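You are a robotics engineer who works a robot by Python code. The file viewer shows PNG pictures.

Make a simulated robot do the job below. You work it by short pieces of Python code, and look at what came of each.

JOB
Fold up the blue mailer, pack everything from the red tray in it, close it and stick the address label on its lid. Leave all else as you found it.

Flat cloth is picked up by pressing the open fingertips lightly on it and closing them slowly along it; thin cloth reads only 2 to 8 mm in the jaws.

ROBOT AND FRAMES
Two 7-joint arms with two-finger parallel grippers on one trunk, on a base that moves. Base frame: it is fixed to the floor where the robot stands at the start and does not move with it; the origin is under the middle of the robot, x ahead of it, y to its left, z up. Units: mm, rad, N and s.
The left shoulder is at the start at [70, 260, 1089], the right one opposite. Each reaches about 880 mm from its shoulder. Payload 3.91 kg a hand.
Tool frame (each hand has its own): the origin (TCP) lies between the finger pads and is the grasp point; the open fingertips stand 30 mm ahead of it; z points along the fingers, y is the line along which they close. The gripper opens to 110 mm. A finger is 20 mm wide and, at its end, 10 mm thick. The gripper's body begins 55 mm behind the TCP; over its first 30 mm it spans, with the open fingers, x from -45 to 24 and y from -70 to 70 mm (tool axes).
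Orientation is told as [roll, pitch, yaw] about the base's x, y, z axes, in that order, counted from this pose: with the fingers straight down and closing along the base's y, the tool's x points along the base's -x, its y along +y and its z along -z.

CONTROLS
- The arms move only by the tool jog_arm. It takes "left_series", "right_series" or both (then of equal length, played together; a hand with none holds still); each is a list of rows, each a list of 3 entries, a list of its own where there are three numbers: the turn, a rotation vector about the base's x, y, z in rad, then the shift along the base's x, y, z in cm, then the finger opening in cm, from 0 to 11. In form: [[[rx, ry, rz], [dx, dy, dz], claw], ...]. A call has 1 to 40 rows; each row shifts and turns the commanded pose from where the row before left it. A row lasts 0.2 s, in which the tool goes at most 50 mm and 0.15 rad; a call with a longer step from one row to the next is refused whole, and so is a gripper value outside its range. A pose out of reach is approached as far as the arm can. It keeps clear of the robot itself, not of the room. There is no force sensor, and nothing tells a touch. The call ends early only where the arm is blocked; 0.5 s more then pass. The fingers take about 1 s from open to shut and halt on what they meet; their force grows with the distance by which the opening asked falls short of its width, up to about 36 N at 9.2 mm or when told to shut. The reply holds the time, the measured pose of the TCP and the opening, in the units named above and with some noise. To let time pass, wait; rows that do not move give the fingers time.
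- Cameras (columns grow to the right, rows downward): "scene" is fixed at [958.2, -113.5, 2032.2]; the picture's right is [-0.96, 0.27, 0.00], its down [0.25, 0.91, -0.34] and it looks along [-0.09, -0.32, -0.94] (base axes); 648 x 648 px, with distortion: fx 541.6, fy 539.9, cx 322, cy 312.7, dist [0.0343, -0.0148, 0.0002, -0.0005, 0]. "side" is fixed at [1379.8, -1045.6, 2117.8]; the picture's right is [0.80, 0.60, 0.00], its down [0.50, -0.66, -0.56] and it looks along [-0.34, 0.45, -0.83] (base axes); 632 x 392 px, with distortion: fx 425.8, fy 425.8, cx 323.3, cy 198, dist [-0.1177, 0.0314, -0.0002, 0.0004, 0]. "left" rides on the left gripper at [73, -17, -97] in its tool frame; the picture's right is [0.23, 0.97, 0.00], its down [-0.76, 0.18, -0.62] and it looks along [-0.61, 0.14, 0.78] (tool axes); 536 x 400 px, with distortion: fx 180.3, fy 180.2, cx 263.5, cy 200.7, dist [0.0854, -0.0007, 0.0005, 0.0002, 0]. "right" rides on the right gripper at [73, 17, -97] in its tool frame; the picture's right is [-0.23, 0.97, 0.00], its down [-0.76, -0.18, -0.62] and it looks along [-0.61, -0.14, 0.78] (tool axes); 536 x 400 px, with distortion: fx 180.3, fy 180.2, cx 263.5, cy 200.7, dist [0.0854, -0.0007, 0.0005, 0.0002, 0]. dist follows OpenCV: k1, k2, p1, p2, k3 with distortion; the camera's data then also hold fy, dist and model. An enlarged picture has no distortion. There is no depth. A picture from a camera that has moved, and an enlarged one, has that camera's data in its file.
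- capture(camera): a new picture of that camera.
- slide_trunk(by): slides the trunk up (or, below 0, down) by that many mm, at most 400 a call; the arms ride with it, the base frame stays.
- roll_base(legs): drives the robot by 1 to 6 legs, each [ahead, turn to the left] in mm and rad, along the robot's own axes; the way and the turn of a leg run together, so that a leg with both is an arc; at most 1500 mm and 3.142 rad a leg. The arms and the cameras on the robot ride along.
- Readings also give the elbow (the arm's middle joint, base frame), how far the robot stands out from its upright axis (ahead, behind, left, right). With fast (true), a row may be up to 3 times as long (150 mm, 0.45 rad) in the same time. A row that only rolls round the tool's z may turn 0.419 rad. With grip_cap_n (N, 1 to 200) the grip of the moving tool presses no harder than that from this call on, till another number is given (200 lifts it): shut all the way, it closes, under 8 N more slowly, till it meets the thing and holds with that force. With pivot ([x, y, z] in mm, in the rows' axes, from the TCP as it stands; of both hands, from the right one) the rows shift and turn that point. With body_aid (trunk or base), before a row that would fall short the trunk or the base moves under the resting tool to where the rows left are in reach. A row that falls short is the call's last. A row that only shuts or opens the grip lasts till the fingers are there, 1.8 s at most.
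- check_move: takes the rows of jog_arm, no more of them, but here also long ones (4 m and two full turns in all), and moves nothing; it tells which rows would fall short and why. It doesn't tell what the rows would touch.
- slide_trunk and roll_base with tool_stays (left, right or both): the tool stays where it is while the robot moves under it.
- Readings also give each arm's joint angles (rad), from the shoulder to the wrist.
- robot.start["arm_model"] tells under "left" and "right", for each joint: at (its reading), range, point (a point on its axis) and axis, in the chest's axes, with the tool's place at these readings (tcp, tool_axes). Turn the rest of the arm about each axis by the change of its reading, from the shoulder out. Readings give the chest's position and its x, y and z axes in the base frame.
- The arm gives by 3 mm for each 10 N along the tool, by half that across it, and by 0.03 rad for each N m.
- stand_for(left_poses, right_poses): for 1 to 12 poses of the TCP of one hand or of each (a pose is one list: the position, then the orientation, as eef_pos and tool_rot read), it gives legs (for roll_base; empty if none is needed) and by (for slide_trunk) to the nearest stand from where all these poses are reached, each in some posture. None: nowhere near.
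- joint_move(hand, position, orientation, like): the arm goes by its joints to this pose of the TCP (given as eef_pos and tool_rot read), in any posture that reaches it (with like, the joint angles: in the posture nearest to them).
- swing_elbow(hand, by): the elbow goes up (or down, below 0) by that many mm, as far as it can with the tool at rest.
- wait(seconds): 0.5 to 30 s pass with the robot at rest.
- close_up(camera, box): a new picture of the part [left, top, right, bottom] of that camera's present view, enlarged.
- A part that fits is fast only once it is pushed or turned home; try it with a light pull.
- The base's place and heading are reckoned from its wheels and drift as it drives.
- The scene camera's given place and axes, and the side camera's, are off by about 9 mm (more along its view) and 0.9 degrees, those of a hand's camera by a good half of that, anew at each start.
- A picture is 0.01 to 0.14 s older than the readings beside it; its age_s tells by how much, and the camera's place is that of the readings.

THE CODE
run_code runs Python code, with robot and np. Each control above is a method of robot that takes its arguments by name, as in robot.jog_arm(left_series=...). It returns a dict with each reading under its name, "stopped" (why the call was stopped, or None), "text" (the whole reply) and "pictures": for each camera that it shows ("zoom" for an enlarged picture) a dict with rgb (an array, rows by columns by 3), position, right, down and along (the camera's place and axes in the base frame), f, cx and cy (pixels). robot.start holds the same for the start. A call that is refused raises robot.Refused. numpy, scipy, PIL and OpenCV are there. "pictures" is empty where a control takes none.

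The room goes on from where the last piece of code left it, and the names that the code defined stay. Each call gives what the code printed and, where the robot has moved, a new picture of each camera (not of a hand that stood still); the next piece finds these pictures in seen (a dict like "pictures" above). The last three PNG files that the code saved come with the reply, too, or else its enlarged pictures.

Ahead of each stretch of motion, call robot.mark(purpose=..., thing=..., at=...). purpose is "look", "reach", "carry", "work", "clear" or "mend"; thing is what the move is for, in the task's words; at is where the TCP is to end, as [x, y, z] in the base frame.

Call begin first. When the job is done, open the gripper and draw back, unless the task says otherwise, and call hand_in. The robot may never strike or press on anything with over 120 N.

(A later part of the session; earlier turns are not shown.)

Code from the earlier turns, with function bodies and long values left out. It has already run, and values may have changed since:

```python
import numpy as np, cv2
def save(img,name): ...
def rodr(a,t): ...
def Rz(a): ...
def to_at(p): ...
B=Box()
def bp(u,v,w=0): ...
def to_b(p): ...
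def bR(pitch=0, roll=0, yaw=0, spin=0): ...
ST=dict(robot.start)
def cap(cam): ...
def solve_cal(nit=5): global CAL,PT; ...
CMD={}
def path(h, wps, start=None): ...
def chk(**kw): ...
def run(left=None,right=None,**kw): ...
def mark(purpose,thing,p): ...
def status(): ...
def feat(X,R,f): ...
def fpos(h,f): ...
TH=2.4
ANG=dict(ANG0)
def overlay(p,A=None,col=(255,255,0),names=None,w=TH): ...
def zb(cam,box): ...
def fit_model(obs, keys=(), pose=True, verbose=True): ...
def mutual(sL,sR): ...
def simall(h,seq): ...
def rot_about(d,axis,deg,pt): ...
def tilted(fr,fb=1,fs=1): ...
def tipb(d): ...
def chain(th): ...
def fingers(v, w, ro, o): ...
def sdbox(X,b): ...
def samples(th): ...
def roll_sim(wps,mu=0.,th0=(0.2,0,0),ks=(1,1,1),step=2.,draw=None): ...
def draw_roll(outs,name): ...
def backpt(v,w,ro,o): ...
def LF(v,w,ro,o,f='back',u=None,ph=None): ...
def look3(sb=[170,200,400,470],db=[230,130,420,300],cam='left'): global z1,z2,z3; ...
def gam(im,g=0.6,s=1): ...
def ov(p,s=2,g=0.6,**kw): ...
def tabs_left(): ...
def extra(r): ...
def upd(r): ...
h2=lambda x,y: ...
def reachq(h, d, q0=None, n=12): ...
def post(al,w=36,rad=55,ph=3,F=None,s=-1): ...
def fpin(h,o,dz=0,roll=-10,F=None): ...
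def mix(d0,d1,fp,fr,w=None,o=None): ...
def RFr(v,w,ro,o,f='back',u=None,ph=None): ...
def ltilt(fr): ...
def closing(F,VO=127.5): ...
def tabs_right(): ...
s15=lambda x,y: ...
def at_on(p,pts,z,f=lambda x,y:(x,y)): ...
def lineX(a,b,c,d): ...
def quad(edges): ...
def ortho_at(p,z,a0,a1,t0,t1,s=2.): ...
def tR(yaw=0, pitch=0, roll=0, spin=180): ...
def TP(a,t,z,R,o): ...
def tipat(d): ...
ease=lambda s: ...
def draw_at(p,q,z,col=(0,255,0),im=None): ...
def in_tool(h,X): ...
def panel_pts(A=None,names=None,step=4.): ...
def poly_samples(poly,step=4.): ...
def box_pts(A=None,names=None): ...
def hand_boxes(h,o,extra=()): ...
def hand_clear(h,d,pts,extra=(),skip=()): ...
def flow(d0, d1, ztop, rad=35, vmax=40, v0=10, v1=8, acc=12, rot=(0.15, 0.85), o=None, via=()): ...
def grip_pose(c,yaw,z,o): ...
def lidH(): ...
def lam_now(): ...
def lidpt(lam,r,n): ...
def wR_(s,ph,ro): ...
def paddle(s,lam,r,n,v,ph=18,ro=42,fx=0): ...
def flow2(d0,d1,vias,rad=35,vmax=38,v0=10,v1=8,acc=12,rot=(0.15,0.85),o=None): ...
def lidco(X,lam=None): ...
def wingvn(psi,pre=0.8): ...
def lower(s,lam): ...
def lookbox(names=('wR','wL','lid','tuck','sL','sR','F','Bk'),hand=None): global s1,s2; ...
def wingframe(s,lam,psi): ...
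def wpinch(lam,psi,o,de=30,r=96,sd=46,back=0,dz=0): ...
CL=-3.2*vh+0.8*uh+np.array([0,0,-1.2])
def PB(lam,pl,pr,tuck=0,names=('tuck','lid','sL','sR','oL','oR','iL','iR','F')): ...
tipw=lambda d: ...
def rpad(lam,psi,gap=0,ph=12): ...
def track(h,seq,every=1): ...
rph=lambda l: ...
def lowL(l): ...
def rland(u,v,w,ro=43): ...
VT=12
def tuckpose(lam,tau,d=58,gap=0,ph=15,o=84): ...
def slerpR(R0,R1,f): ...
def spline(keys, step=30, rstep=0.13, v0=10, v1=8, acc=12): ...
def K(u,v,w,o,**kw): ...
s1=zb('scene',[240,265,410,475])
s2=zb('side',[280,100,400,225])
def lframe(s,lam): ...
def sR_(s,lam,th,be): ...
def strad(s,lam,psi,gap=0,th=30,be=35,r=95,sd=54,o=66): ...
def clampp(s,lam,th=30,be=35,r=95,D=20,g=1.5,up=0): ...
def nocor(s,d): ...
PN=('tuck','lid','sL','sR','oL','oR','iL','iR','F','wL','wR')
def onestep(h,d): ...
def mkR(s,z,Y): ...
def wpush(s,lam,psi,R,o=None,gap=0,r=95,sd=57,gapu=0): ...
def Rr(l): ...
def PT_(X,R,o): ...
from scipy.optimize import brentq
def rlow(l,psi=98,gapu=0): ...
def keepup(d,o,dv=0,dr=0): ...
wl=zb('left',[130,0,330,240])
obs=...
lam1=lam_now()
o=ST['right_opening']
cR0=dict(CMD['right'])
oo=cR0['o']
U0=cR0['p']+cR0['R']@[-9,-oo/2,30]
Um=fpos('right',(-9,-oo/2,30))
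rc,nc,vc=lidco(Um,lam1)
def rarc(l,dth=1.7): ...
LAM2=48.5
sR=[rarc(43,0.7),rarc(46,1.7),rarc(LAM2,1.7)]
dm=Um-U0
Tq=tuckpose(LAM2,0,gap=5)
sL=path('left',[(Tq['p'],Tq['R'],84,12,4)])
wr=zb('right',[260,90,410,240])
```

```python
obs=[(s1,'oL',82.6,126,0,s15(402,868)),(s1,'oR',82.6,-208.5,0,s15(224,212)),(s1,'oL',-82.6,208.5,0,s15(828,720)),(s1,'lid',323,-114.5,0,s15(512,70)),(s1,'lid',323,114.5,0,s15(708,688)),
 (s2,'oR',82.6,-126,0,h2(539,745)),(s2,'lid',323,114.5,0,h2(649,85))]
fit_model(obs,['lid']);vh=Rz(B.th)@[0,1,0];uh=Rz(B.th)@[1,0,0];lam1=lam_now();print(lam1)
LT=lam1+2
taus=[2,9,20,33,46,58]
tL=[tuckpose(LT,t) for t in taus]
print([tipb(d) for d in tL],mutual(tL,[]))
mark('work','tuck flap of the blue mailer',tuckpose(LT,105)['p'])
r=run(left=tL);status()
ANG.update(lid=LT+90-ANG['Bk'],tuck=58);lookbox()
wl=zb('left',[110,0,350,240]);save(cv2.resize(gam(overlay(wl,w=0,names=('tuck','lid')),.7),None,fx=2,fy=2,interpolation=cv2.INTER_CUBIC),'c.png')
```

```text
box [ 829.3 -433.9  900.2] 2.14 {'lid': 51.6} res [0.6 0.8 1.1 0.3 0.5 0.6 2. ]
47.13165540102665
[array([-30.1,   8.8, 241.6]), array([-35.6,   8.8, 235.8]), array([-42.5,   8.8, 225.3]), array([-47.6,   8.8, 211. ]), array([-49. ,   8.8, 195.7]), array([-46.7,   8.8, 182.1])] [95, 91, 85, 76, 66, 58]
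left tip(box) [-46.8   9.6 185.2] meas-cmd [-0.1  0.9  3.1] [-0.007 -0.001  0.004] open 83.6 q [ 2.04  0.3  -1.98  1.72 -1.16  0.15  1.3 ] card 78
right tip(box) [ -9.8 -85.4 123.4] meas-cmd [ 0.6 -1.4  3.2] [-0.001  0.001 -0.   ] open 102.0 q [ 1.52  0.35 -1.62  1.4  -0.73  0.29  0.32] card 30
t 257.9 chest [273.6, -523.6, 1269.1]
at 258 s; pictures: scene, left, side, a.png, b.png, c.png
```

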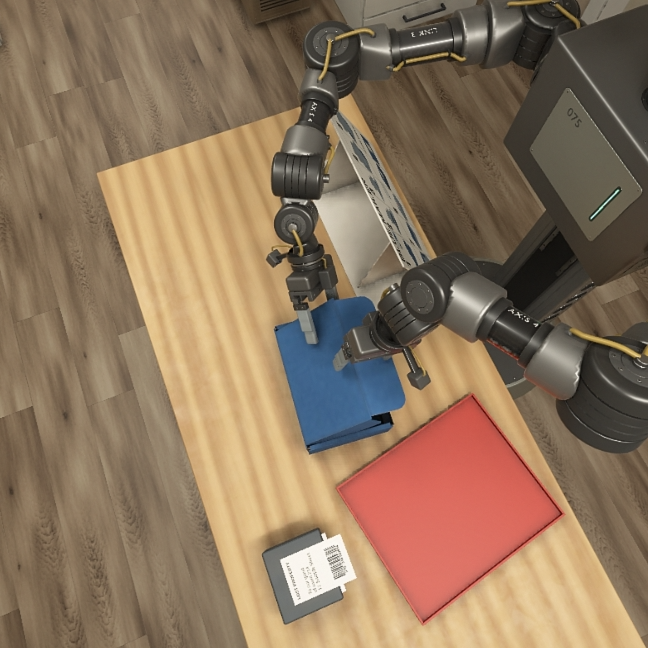

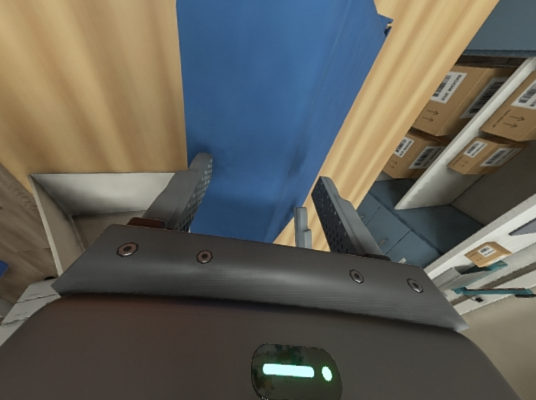

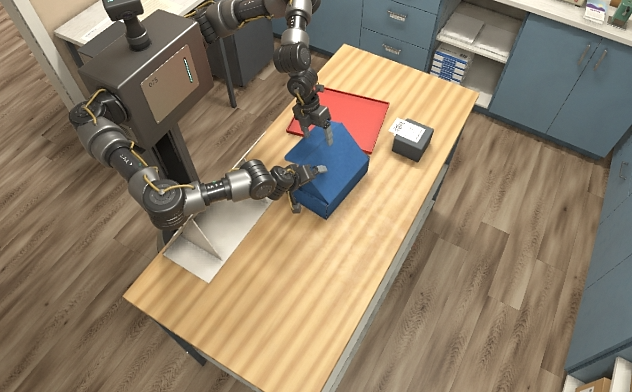

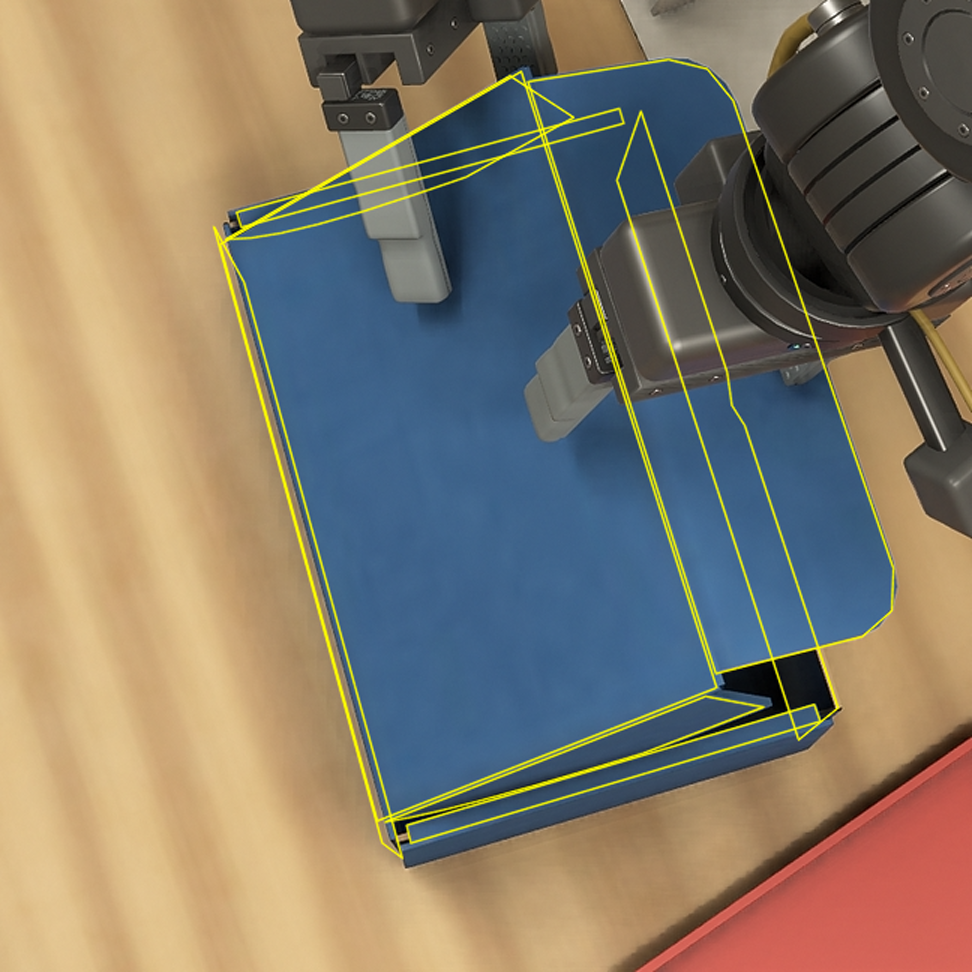

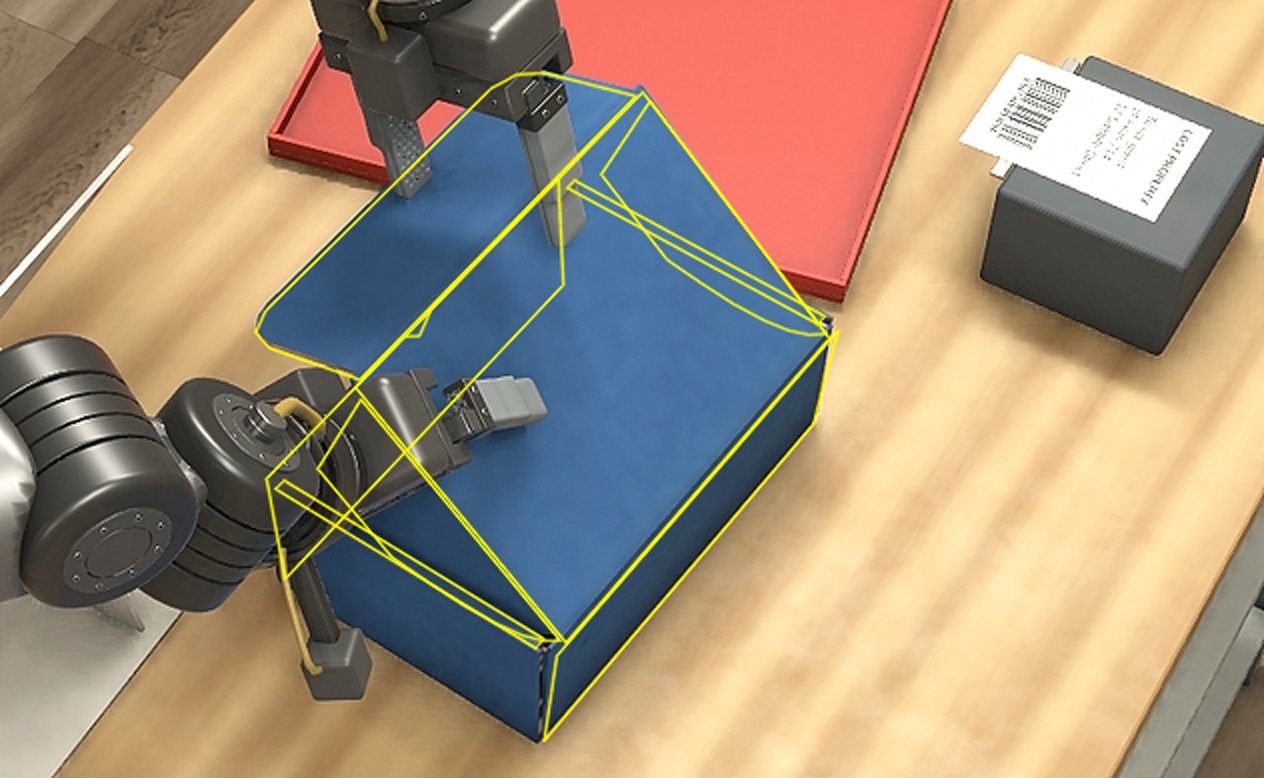

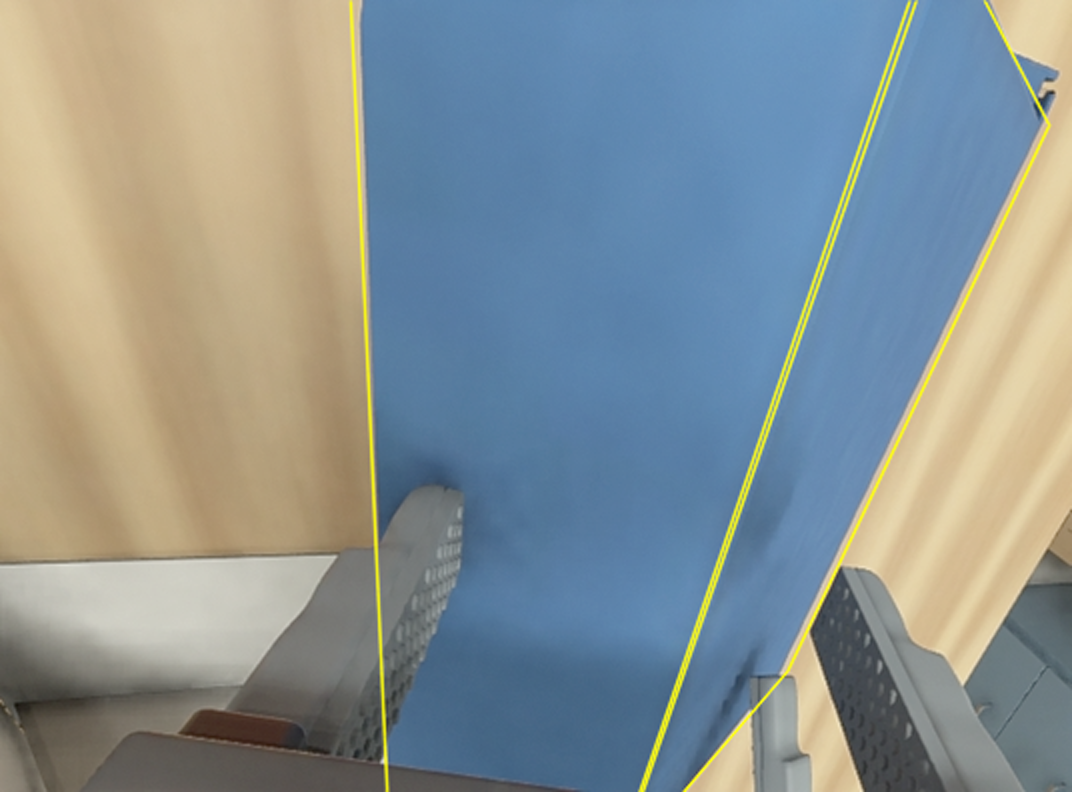

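```python
LT=48.8;OL=70
def farn(d,lam):
    return lidco(d['p']-CL+d['R']@[0,d['o']/2,30],lam)
phE=brentq(lambda p:farn(tuckpose(LT,105,d=51,ph=p,o=OL),LT)[1]+1.4,-10,30);print(phE)
tL=[tuckpose(LT,t,d=dd,ph=p,o=o) for t,dd,p,o in ((70,57,14,84),(82,55,12,84),(92,53,9.5,84),(100,52,7,84),(105,51,phE,80),(105,51,phE,74),(105,51,phE,OL))]
print([farn(d,LT) for d in tL],mutual(tL,[]),simall('left',tL))
print([hand_clear('left',dict(d,p=d['p']-CL),PB(LT,89,89,t,names=('tuck','lid','F')),skip=['f-','f+']) for d,t in zip(tL,(70,82,92,100,105,105,105))])
# right hand's points against the left hand's body
def hand_pts(h,d):
    out=[]
    for k,(lo,hi) in hand_boxes(h,d['o']).items():
        g=np.stack(np.meshgrid(*[np.linspace(a,b,max(2,int((b-a)/8)+1)) for a,b in zip(lo,hi)]),-1).reshape(-1,3);out.append(g)
    return np.vstack(out)@d['R'].T+d['p']
print([hand_clear('left',d,{'R':hand_pts('right',CMD['right'])}) for d in tL]);chk(left=tL)
```

```text
5.652355502969656
[array([131.4, -15.9,  12. ]), array([117.2, -13. ,  12. ]), array([104.8, -12. ,  12. ]), array([ 94.9, -11.2,  12. ]), array([91.9, -8.7, 12. ]), array([96. , -4.4, 12. ]), array([98.8, -1.4, 12. ])] [51, 45, 42, 41, 41, 41, 41] ([78, 83, 90, 96, 100, 98, 96], 0, array([ 1.95,  0.18, -2.06,  1.39, -1.17,  0.35,  1.1 ]))
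[(21, 'F-', 'tuck'), (19, 'F-', 'tuck'), (17, 'F-', 'tuck'), (14, 'F-', 'tuck'), (12, 'F-', 'tuck'), (12, 'F-', 'tuck'), (12, 'F-', 'tuck')]
[(50, 'f+', 'R'), (45, 'f+', 'R'), (43, 'f+', 'R'), (44, 'f+', 'R'), (44, 'f+', 'R'), (43, 'f+', 'R'), (43, 'f+', 'R')]
left 7 rows; sim (np.float64(0.0), 78, array([ 1.95,  0.18, -2.06,  1.39, -1.17,  0.35,  1.1 ])) | every row is in reach
at 258 s; pictures: scene, side
```

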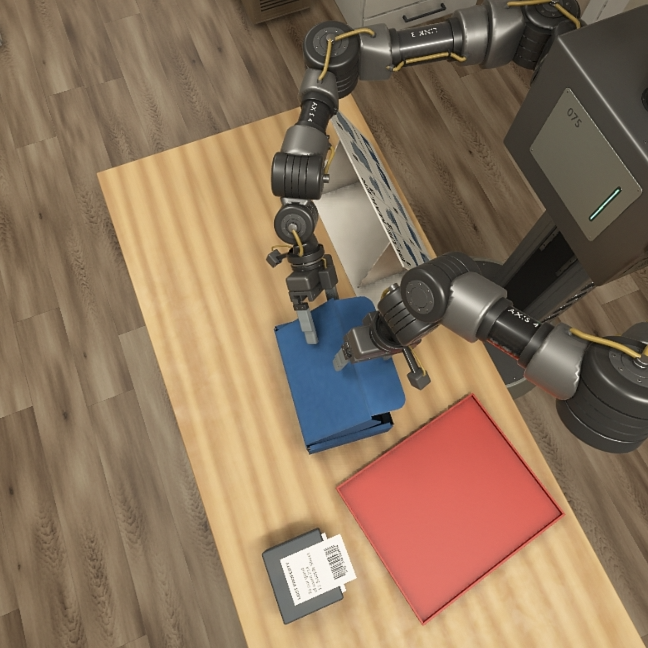

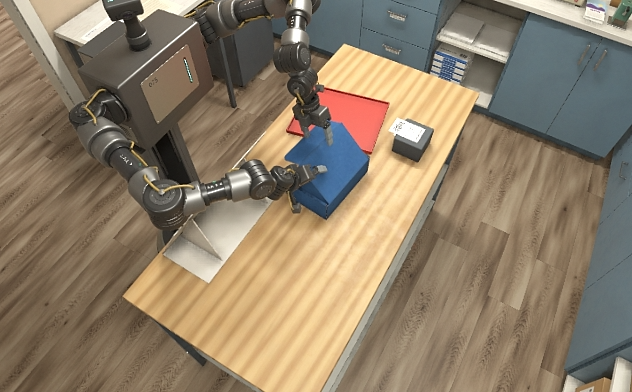

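```python
r=run(left=tL);status()
ANG.update(lid=LT+90-ANG['Bk'],tuck=105);lookbox()
wl=zb('left',[120,0,360,240]);wr=zb('right',[230,60,470,260])
h=min(wl['rgb'].shape[0],wr['rgb'].shape[0])
save(np.hstack([gam(overlay(wl,w=0,names=('tuck','lid','F')),.7)[:h],gam(overlay(wr,w=0,names=('tuck','wR','F')),.7)[:h]]),'c.png')
```

```text
left tip(box) [-18.4   9.3 147.9] meas-cmd [1.3 0.6 2. ] [ 0.    -0.005  0.001] open 71.2 q [ 1.95  0.18 -2.05  1.39 -1.18  0.34  1.09] card 98
right tip(box) [ -9.6 -86.4 123.7] meas-cmd [ 0.8 -2.5  3.5] [ 0.001  0.005 -0.001] open 101.8 q [ 1.52  0.35 -1.62  1.4  -0.73  0.29  0.32] card 30
t 259.6 chest [273.4, -523.6, 1269.1]
at 260 s; pictures: scene, left, side, a.png, b.png, c.png
```

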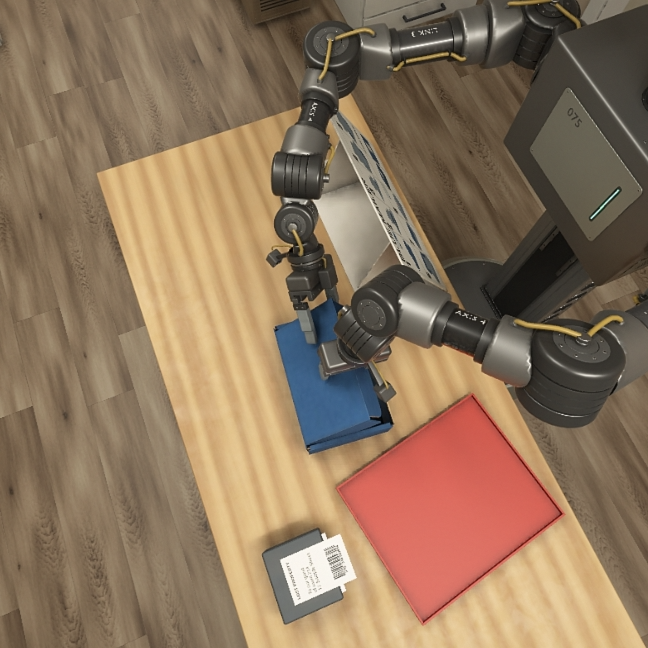

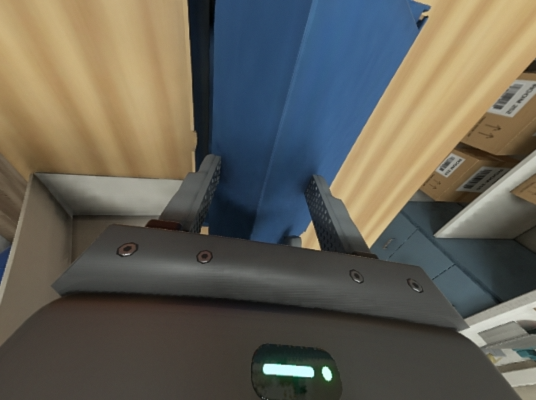

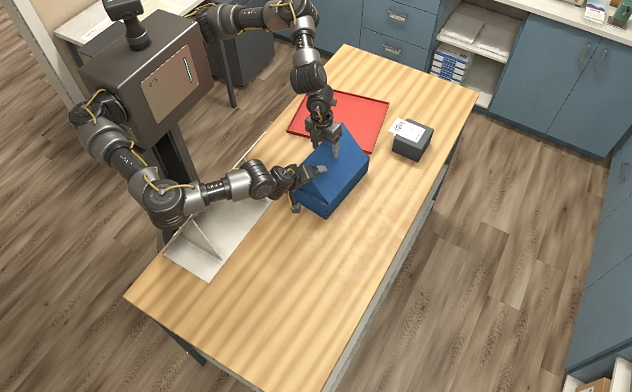

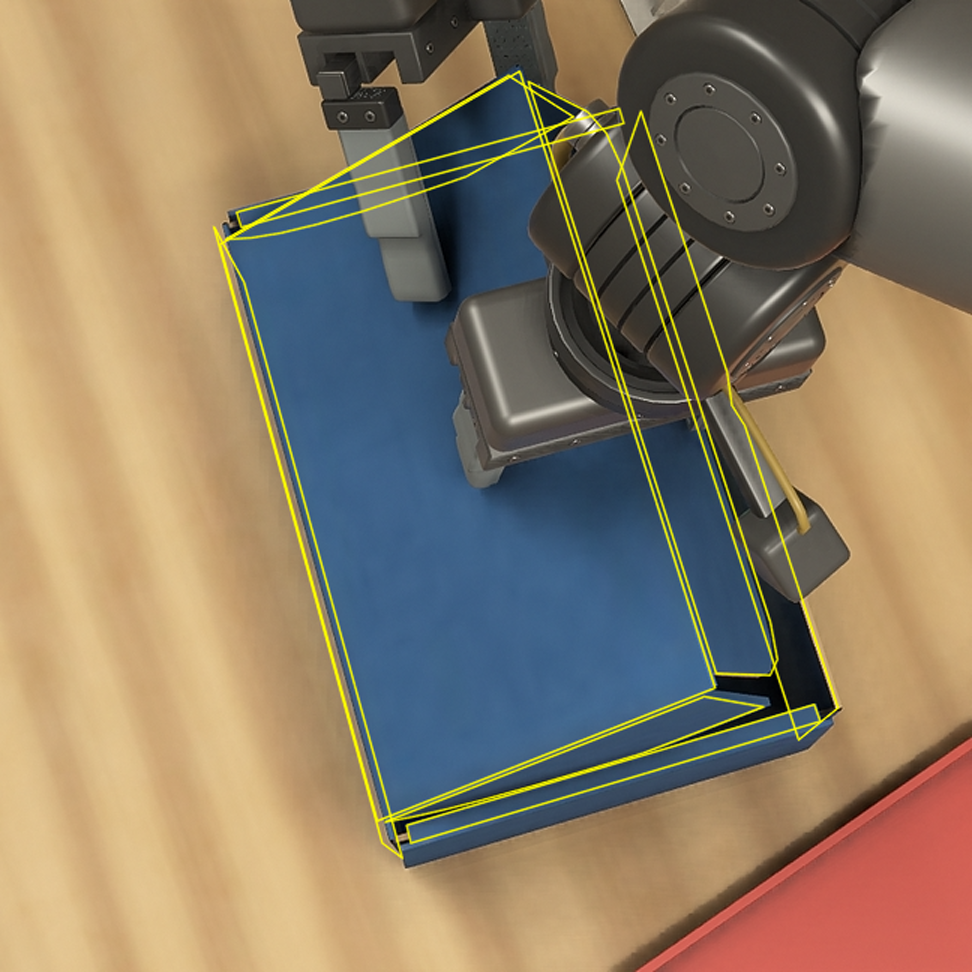

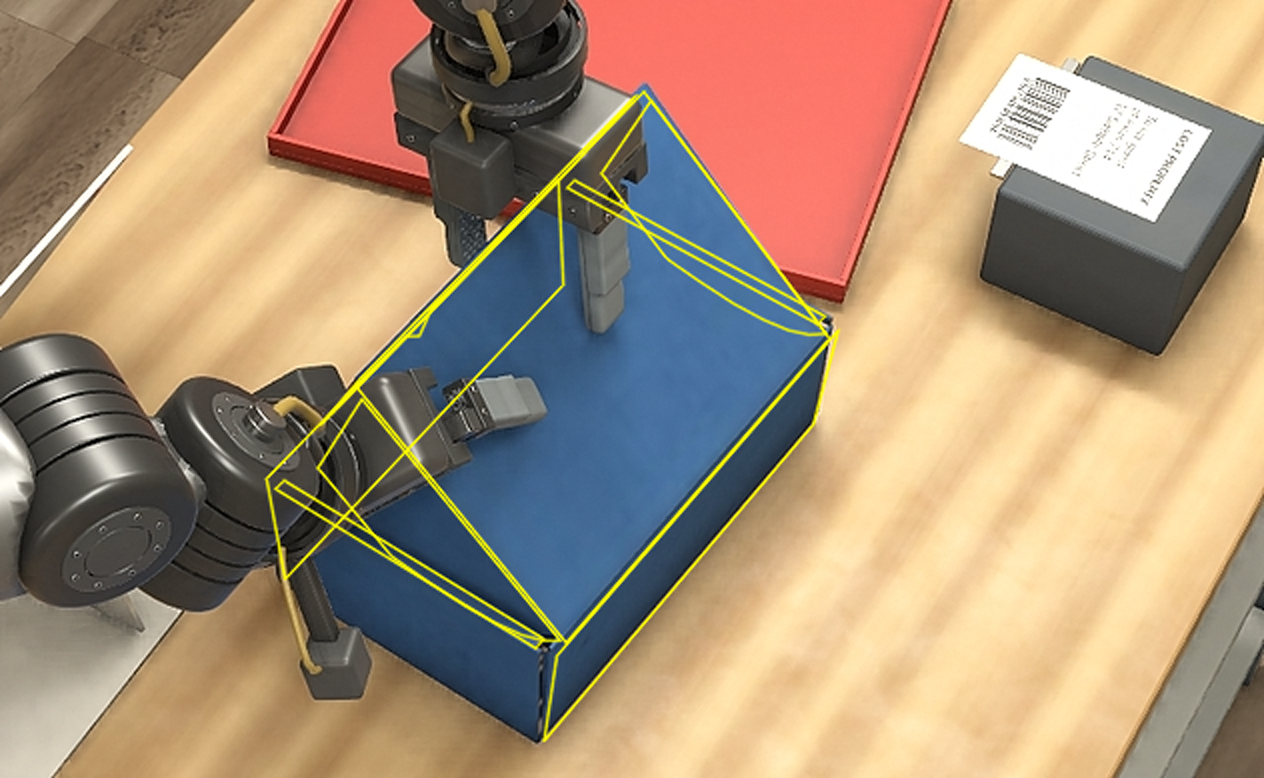

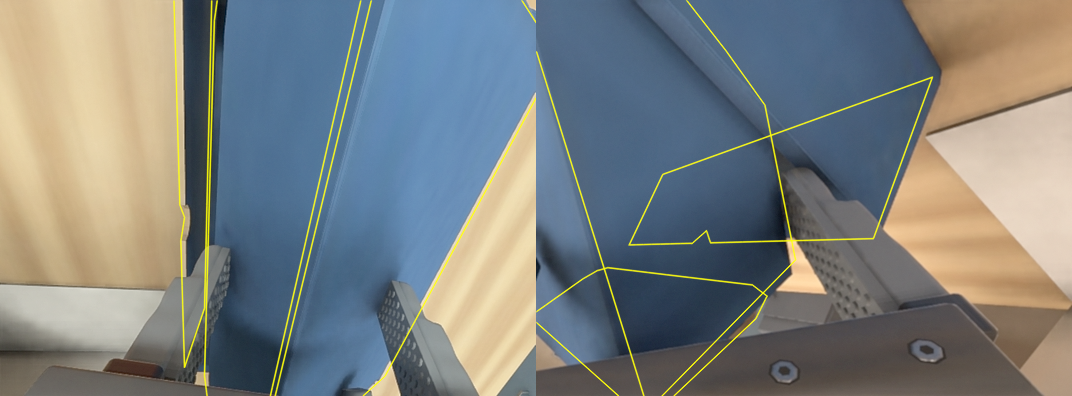

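```python
cR0=dict(CMD['right']);zr=cR0['R'][:,2]
sR=[dict(cR0,p=cR0['p']-zr*k+[0,0,h]) for k,h in ((4,1.5),(14,2),(32,3),(56,8),(78,16),(92,24),(97,28))]
H=lidH();Lg=dict(CMD['left']);Hp=bp(H[0],0,H[1])
def lowL(l): return rot_about(Lg,(0,-1,0),l-LT,Hp)
sL=[Lg]*3+[lowL(l) for l in (50.5,53,55.5,57)]
print(simall('right',sR),simall('left',sL+[lowL(l) for l in (62,66,70)]),mutual(sL,sR))
mark('work','blue mailer lid',lowL(70)['p'])
r=run(left=sL,right=sR);status()
ANG.update(lid=57+90-ANG['Bk'],tuck=106);lookbox()
wl=zb('left',[120,0,360,240]);wr=cap('right')
h=min(wl['rgb'].shape[0],wr['rgb'].shape[0])
save(np.hstack([gam(overlay(wl,w=0,names=('tuck','lid','F')),.7)[:h],gam(overlay(wr,w=0,names=('tuck','wR','F')),.7)[:h]]),'c.png')
```

```text
([31, 35, 44, 58, 66, 64, 64], 0, array([ 1.67,  0.52, -1.57,  1.52, -0.84,  0.41,  0.37])) ([96, 96, 96, 94, 90, 88, 87, 87, 85, 77], 0, array([ 1.88,  0.31, -2.05,  1.84, -1.04, -0.28,  1.38])) [44, 51, 65, 71, 80, 91, 97]
left tip(box) [-27.5   9.6 133.1] meas-cmd [-0.2  0.9  3.1] [-0.004 -0.006 -0.001] open 70.9 q [ 1.94  0.26 -2.04  1.62 -1.1   0.1   1.24] card 88
right tip(box) [  -8.4 -156.4  214.6] meas-cmd [-0.7 -1.3  0.5] [ 0.002  0.001 -0.003] open 102.4 q [ 1.68  0.53 -1.58  1.53 -0.82  0.41  0.38] card 64
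t 261.5 chest [274.3, -524.0, 1270.6]
at 261 s; pictures: scene, right, left, side, a.png, b.png, c.png
```

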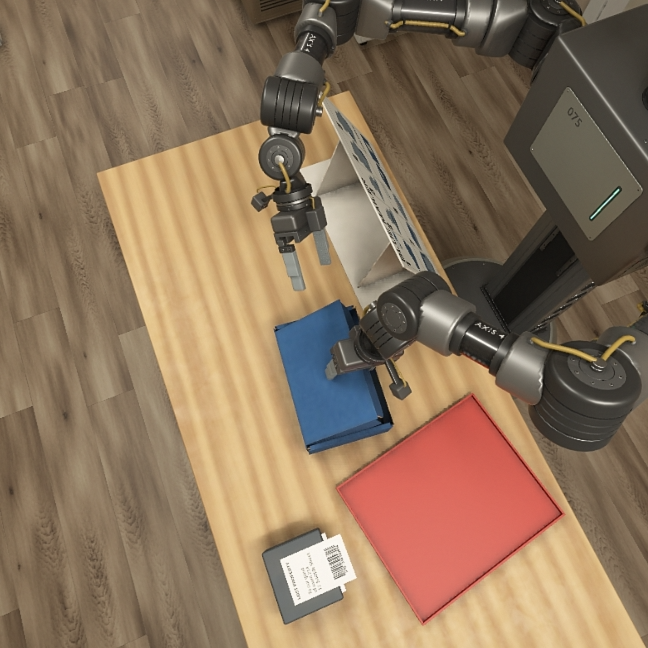

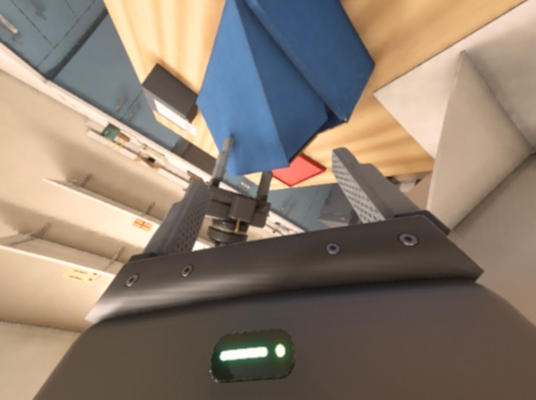

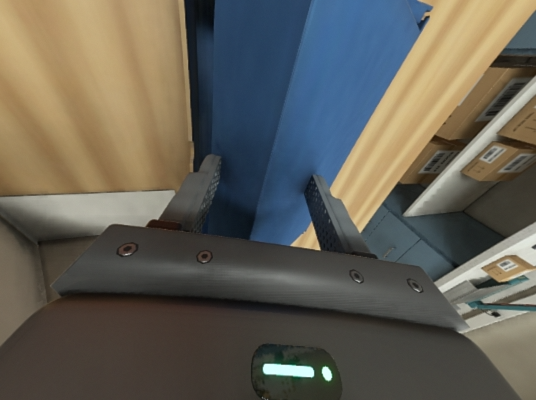

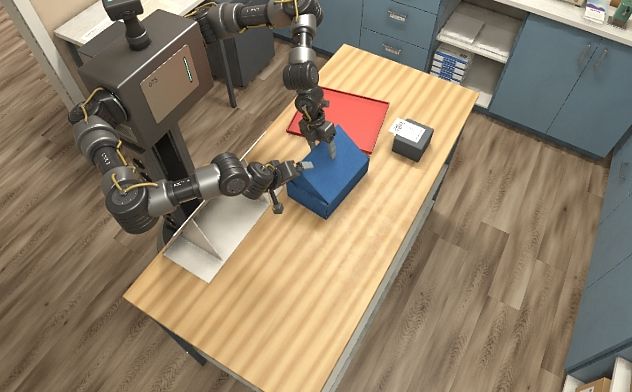

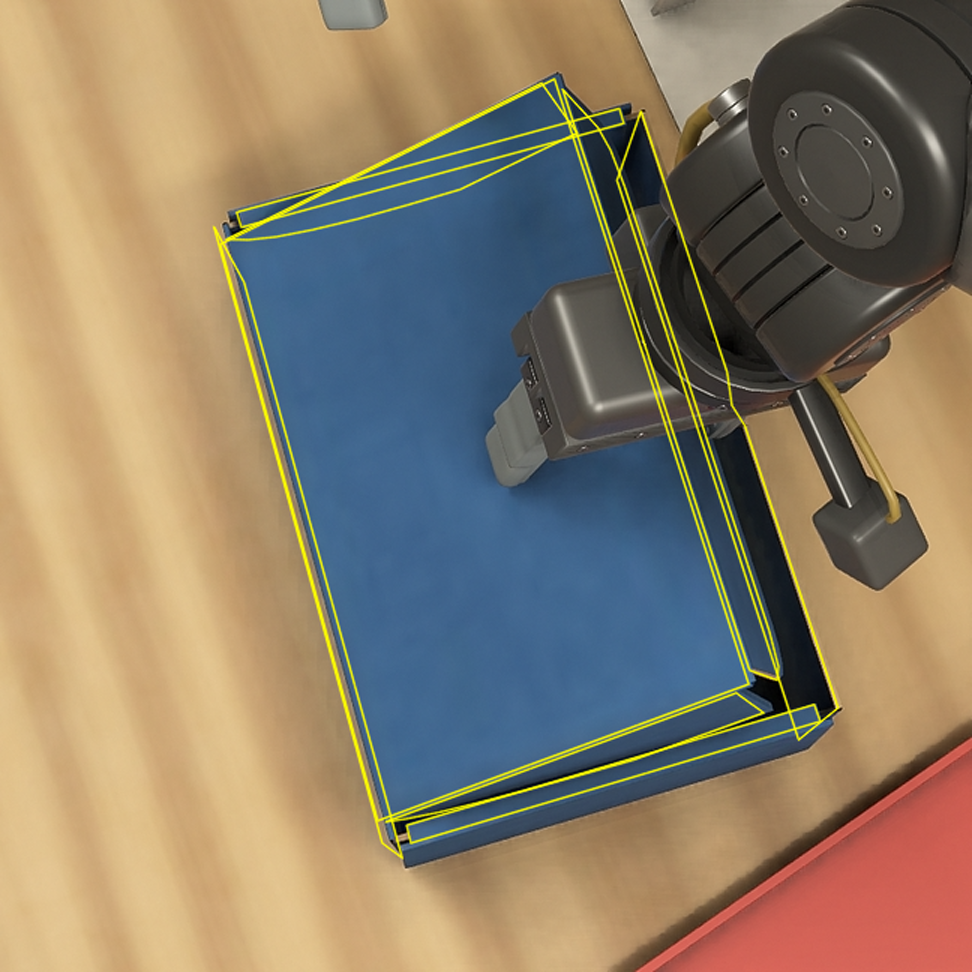

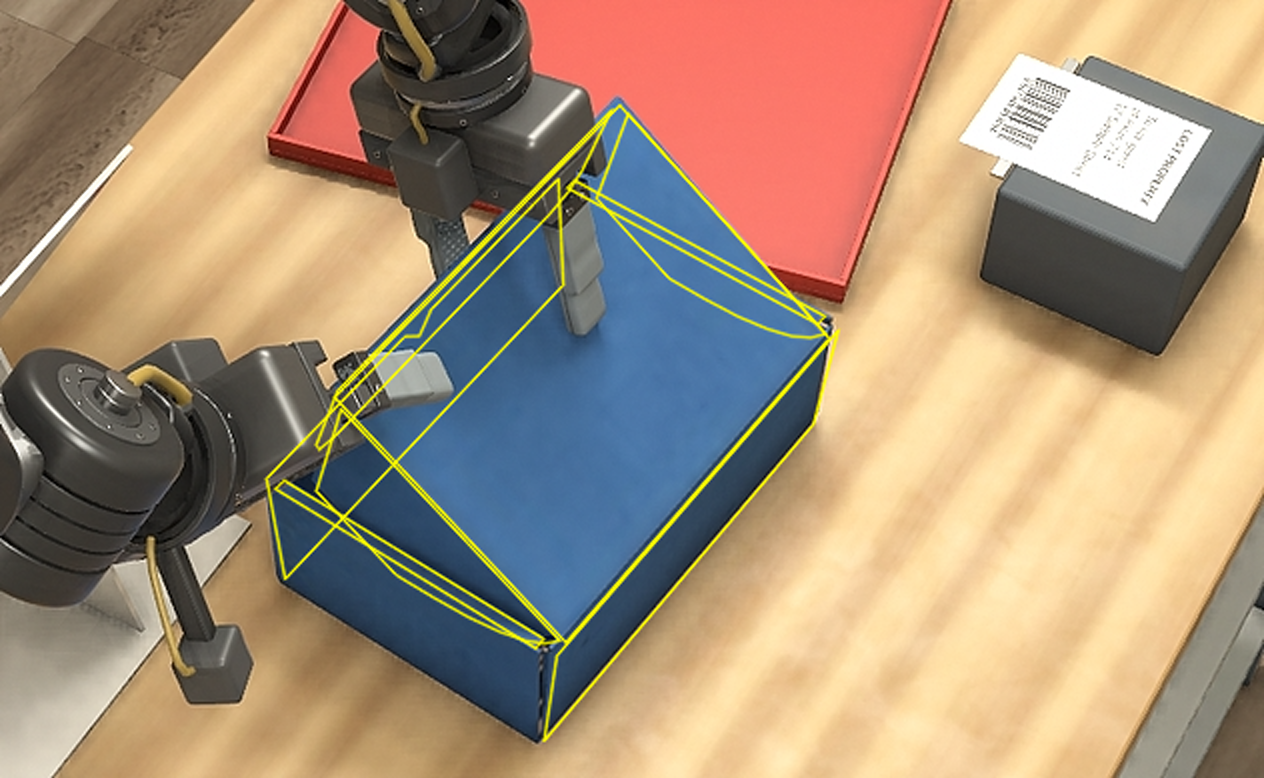

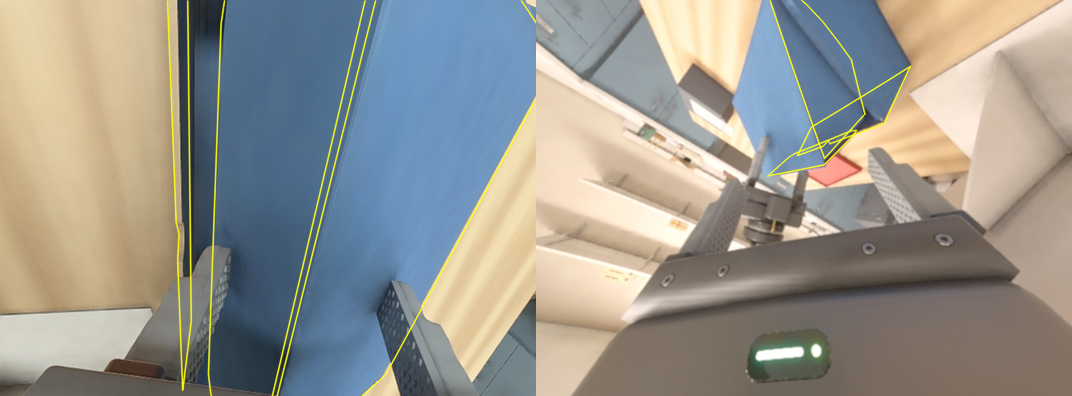

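```python
rF=98.8
def farpose(l,p,o):
    R=bR(pitch=p,spin=-90);u,w=lidpt(l,rF,-1.4)
    return dict(p=feat(bp(u,VT,w),R,(0,o/2,30))+CL,R=R,o=float(o))
print((farpose(68.5,phE+68.5-LT,OL)['p']-lowL(68.5)['p']).round(1))
ls=[59.5,62.5,65.5,68.5];plan=[(70,19,OL),(71.5,13,OL),(73.5,9,78),(76.5,7,88),(80,6,96),(84,6,96),(88,6,96),(91,6,96),(92.5,6,96)]
sL=[lowL(l) for l in ls]+[farpose(*x) for x in plan]
LL=ls+[x[0] for x in plan]
print([hand_clear('left',dict(d,p=d['p']-CL),PB(l,89,89,90,names=('F',))) for d,l in zip(sL,LL)]);cc=simall('left',sL);print(cc)
chk(left=sL)
mark('work','blue mailer lid',sL[-1]['p'])
r=run(left=sL);status()
ANG.update(lid=91+90-ANG['Bk'],tuck=82);lookbox()
wl=zb('left',[120,0,360,240]);wr=zb('right',[200,0,440,220])
h=min(wl['rgb'].shape[0],wr['rgb'].shape[0])
save(np.hstack([gam(wl['rgb'],.7)[:h],gam(wr['rgb'],.7)[:h]]),'c.png')
```

```text
[-0.4 -0.  -0.4]
[(30, 'f-', 'F'), (22, 'f-', 'F'), (15, 'f-', 'F'), (9, 'f-', 'F'), (9, 'f-', 'F'), (14, 'f-', 'F'), (16, 'f-', 'F'), (16, 'f-', 'F'), (20, 'f-', 'F'), (19, 'f-', 'F'), (20, 'f-', 'F'), (20, 'f-', 'F'), (20, 'f-', 'F')]
([87, 87, 86, 80, 88, 89, 89, 88, 88, 89, 91, 92, 93], 0, array([ 1.84,  0.24, -2.07,  1.59, -1.1 ,  0.16,  1.23]))
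left 13 rows; sim (np.float64(0.0), 80, array([ 1.84,  0.24, -2.07,  1.59, -1.1 ,  0.16,  1.23])) | every row is in reach
left tip(box) [-58.8  10.3  78.7] meas-cmd [-1.   1.5  3.3] [ 0.    -0.009 -0.003] open 96.1 q [ 1.85  0.25 -2.06  1.6  -1.1   0.15  1.23] card 94
right tip(box) [  -8.3 -156.6  214.4] meas-cmd [-0.6 -1.5  0.4] [ 0.002  0.001 -0.003] open 102.4 q [ 1.68  0.53 -1.58  1.53 -0.83  0.41  0.38] card 62
t 264.4 chest [272.6, -523.1, 1267.9]
at 264 s; pictures: scene, left, side, a.png, b.png, c.png
```

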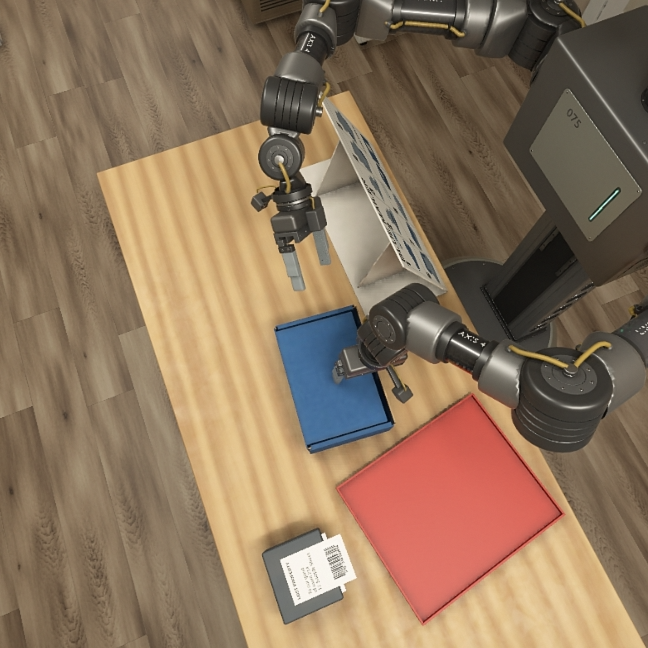

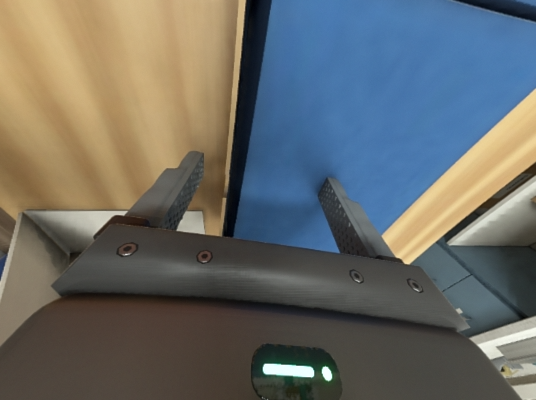

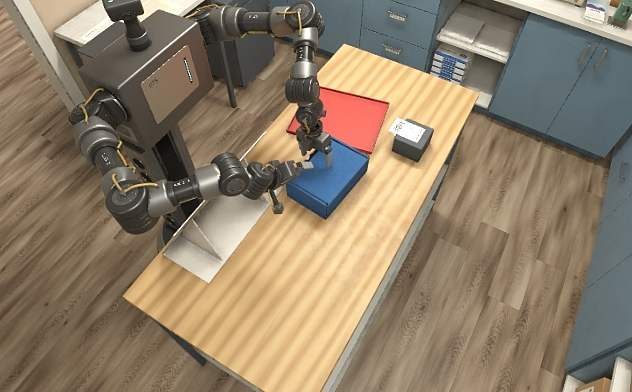

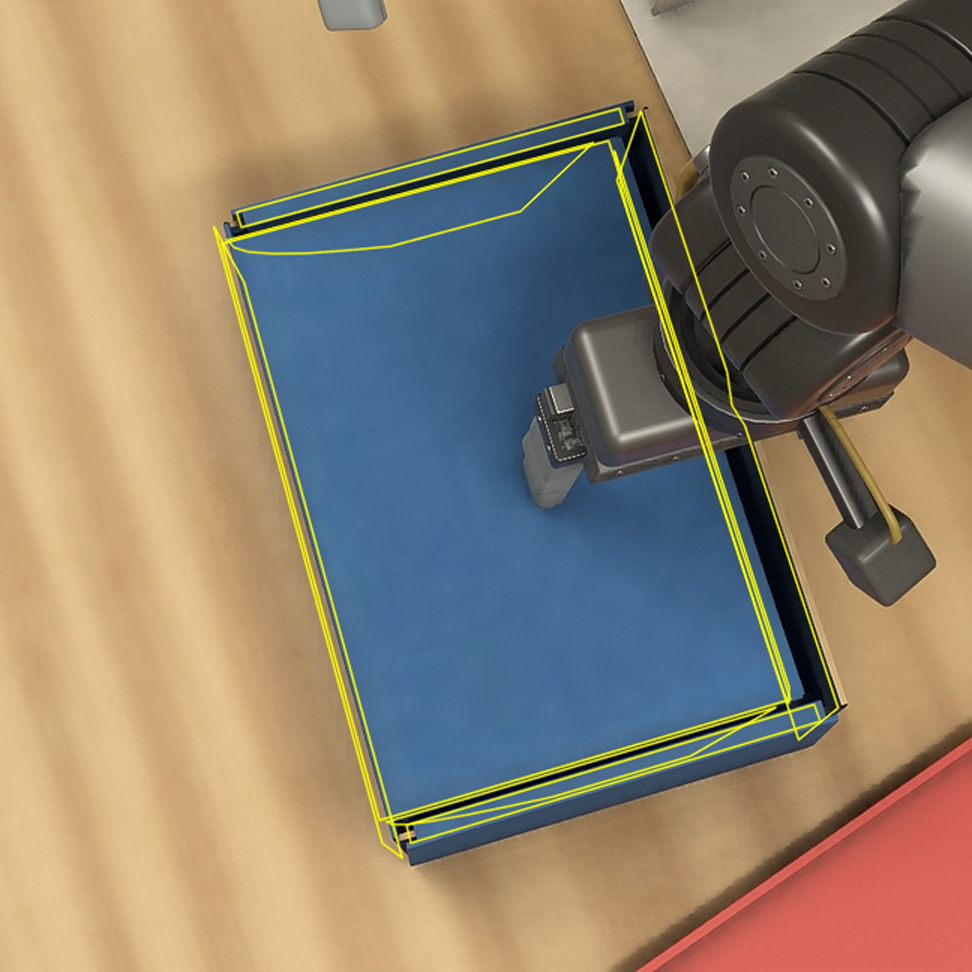

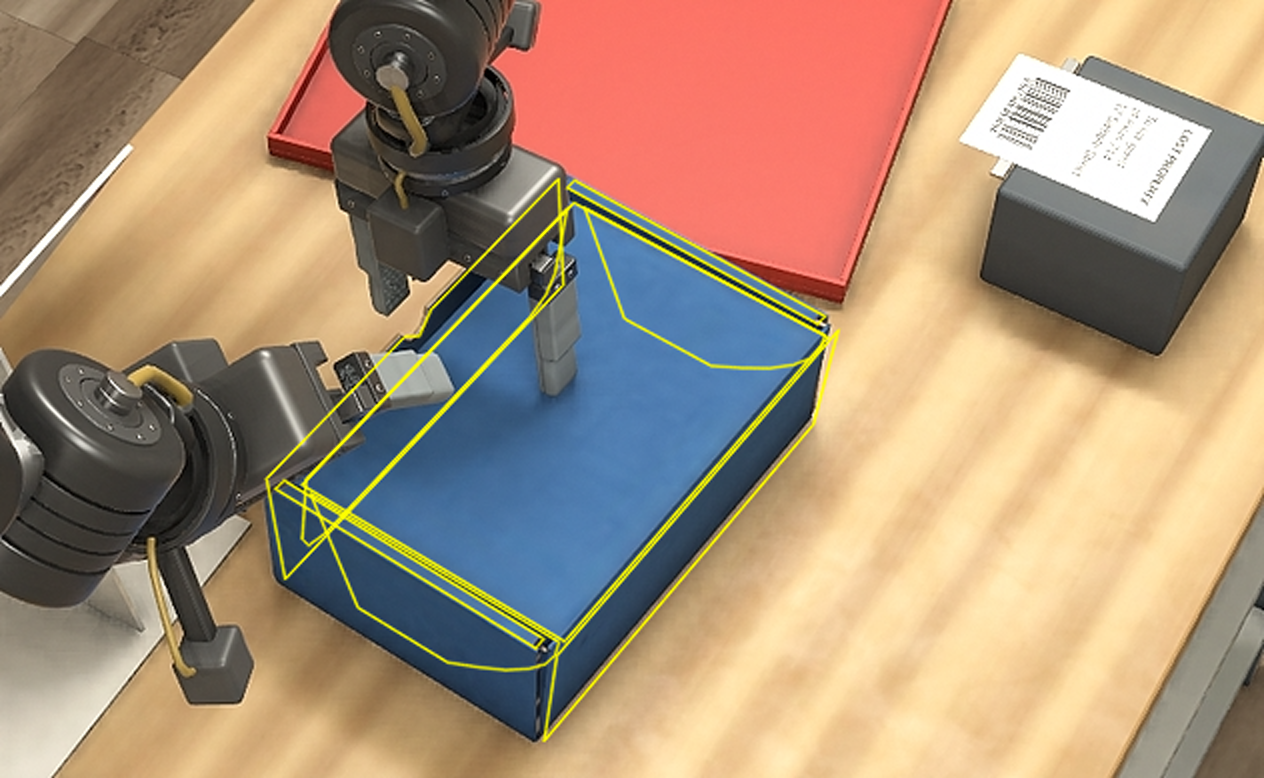

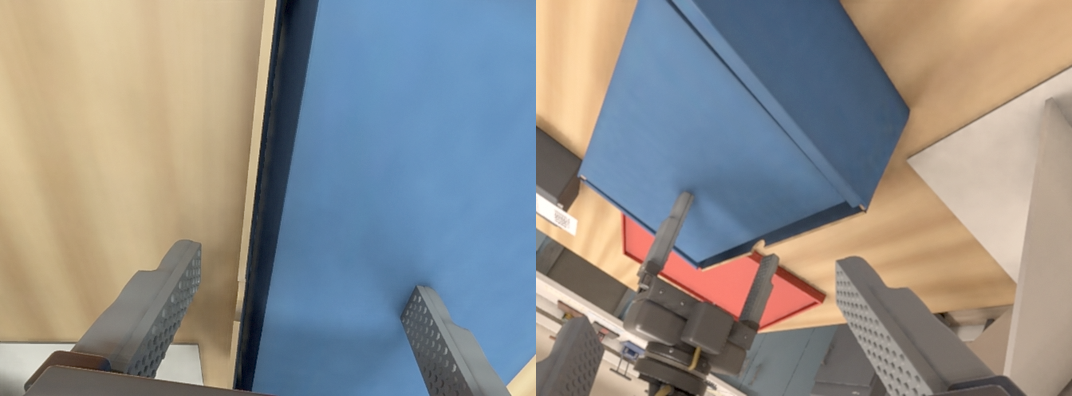

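```python
z1=zb('scene',[255,520,365,630]);z2=zb('side',[378,108,442,168]);z3=zb('right',[130,50,220,145])
save(cv2.resize(z1['rgb'],None,fx=1.5,fy=1.5,interpolation=cv2.INTER_CUBIC),'a.png')
save(cv2.resize(z2['rgb'],None,fx=2,fy=2,interpolation=cv2.INTER_CUBIC),'b.png')
save(cv2.resize(z3['rgb'],None,fx=2,fy=2,interpolation=cv2.INTER_CUBIC),'c.png')
print({k:to_at(v).round(1) for k,v in PT.items() if k.startswith('lab')})
```

```text
{'lab0': array([1040.1, -164.4,  975.7]), 'lab1': array([1040.2,  -88.4,  976.3]), 'lab2': array([926.5, -86.4, 973.1]), 'lab3': array([ 925.6, -163.2,  973.6])}
at 264 s; pictures: a.png, b.png, c.png
```

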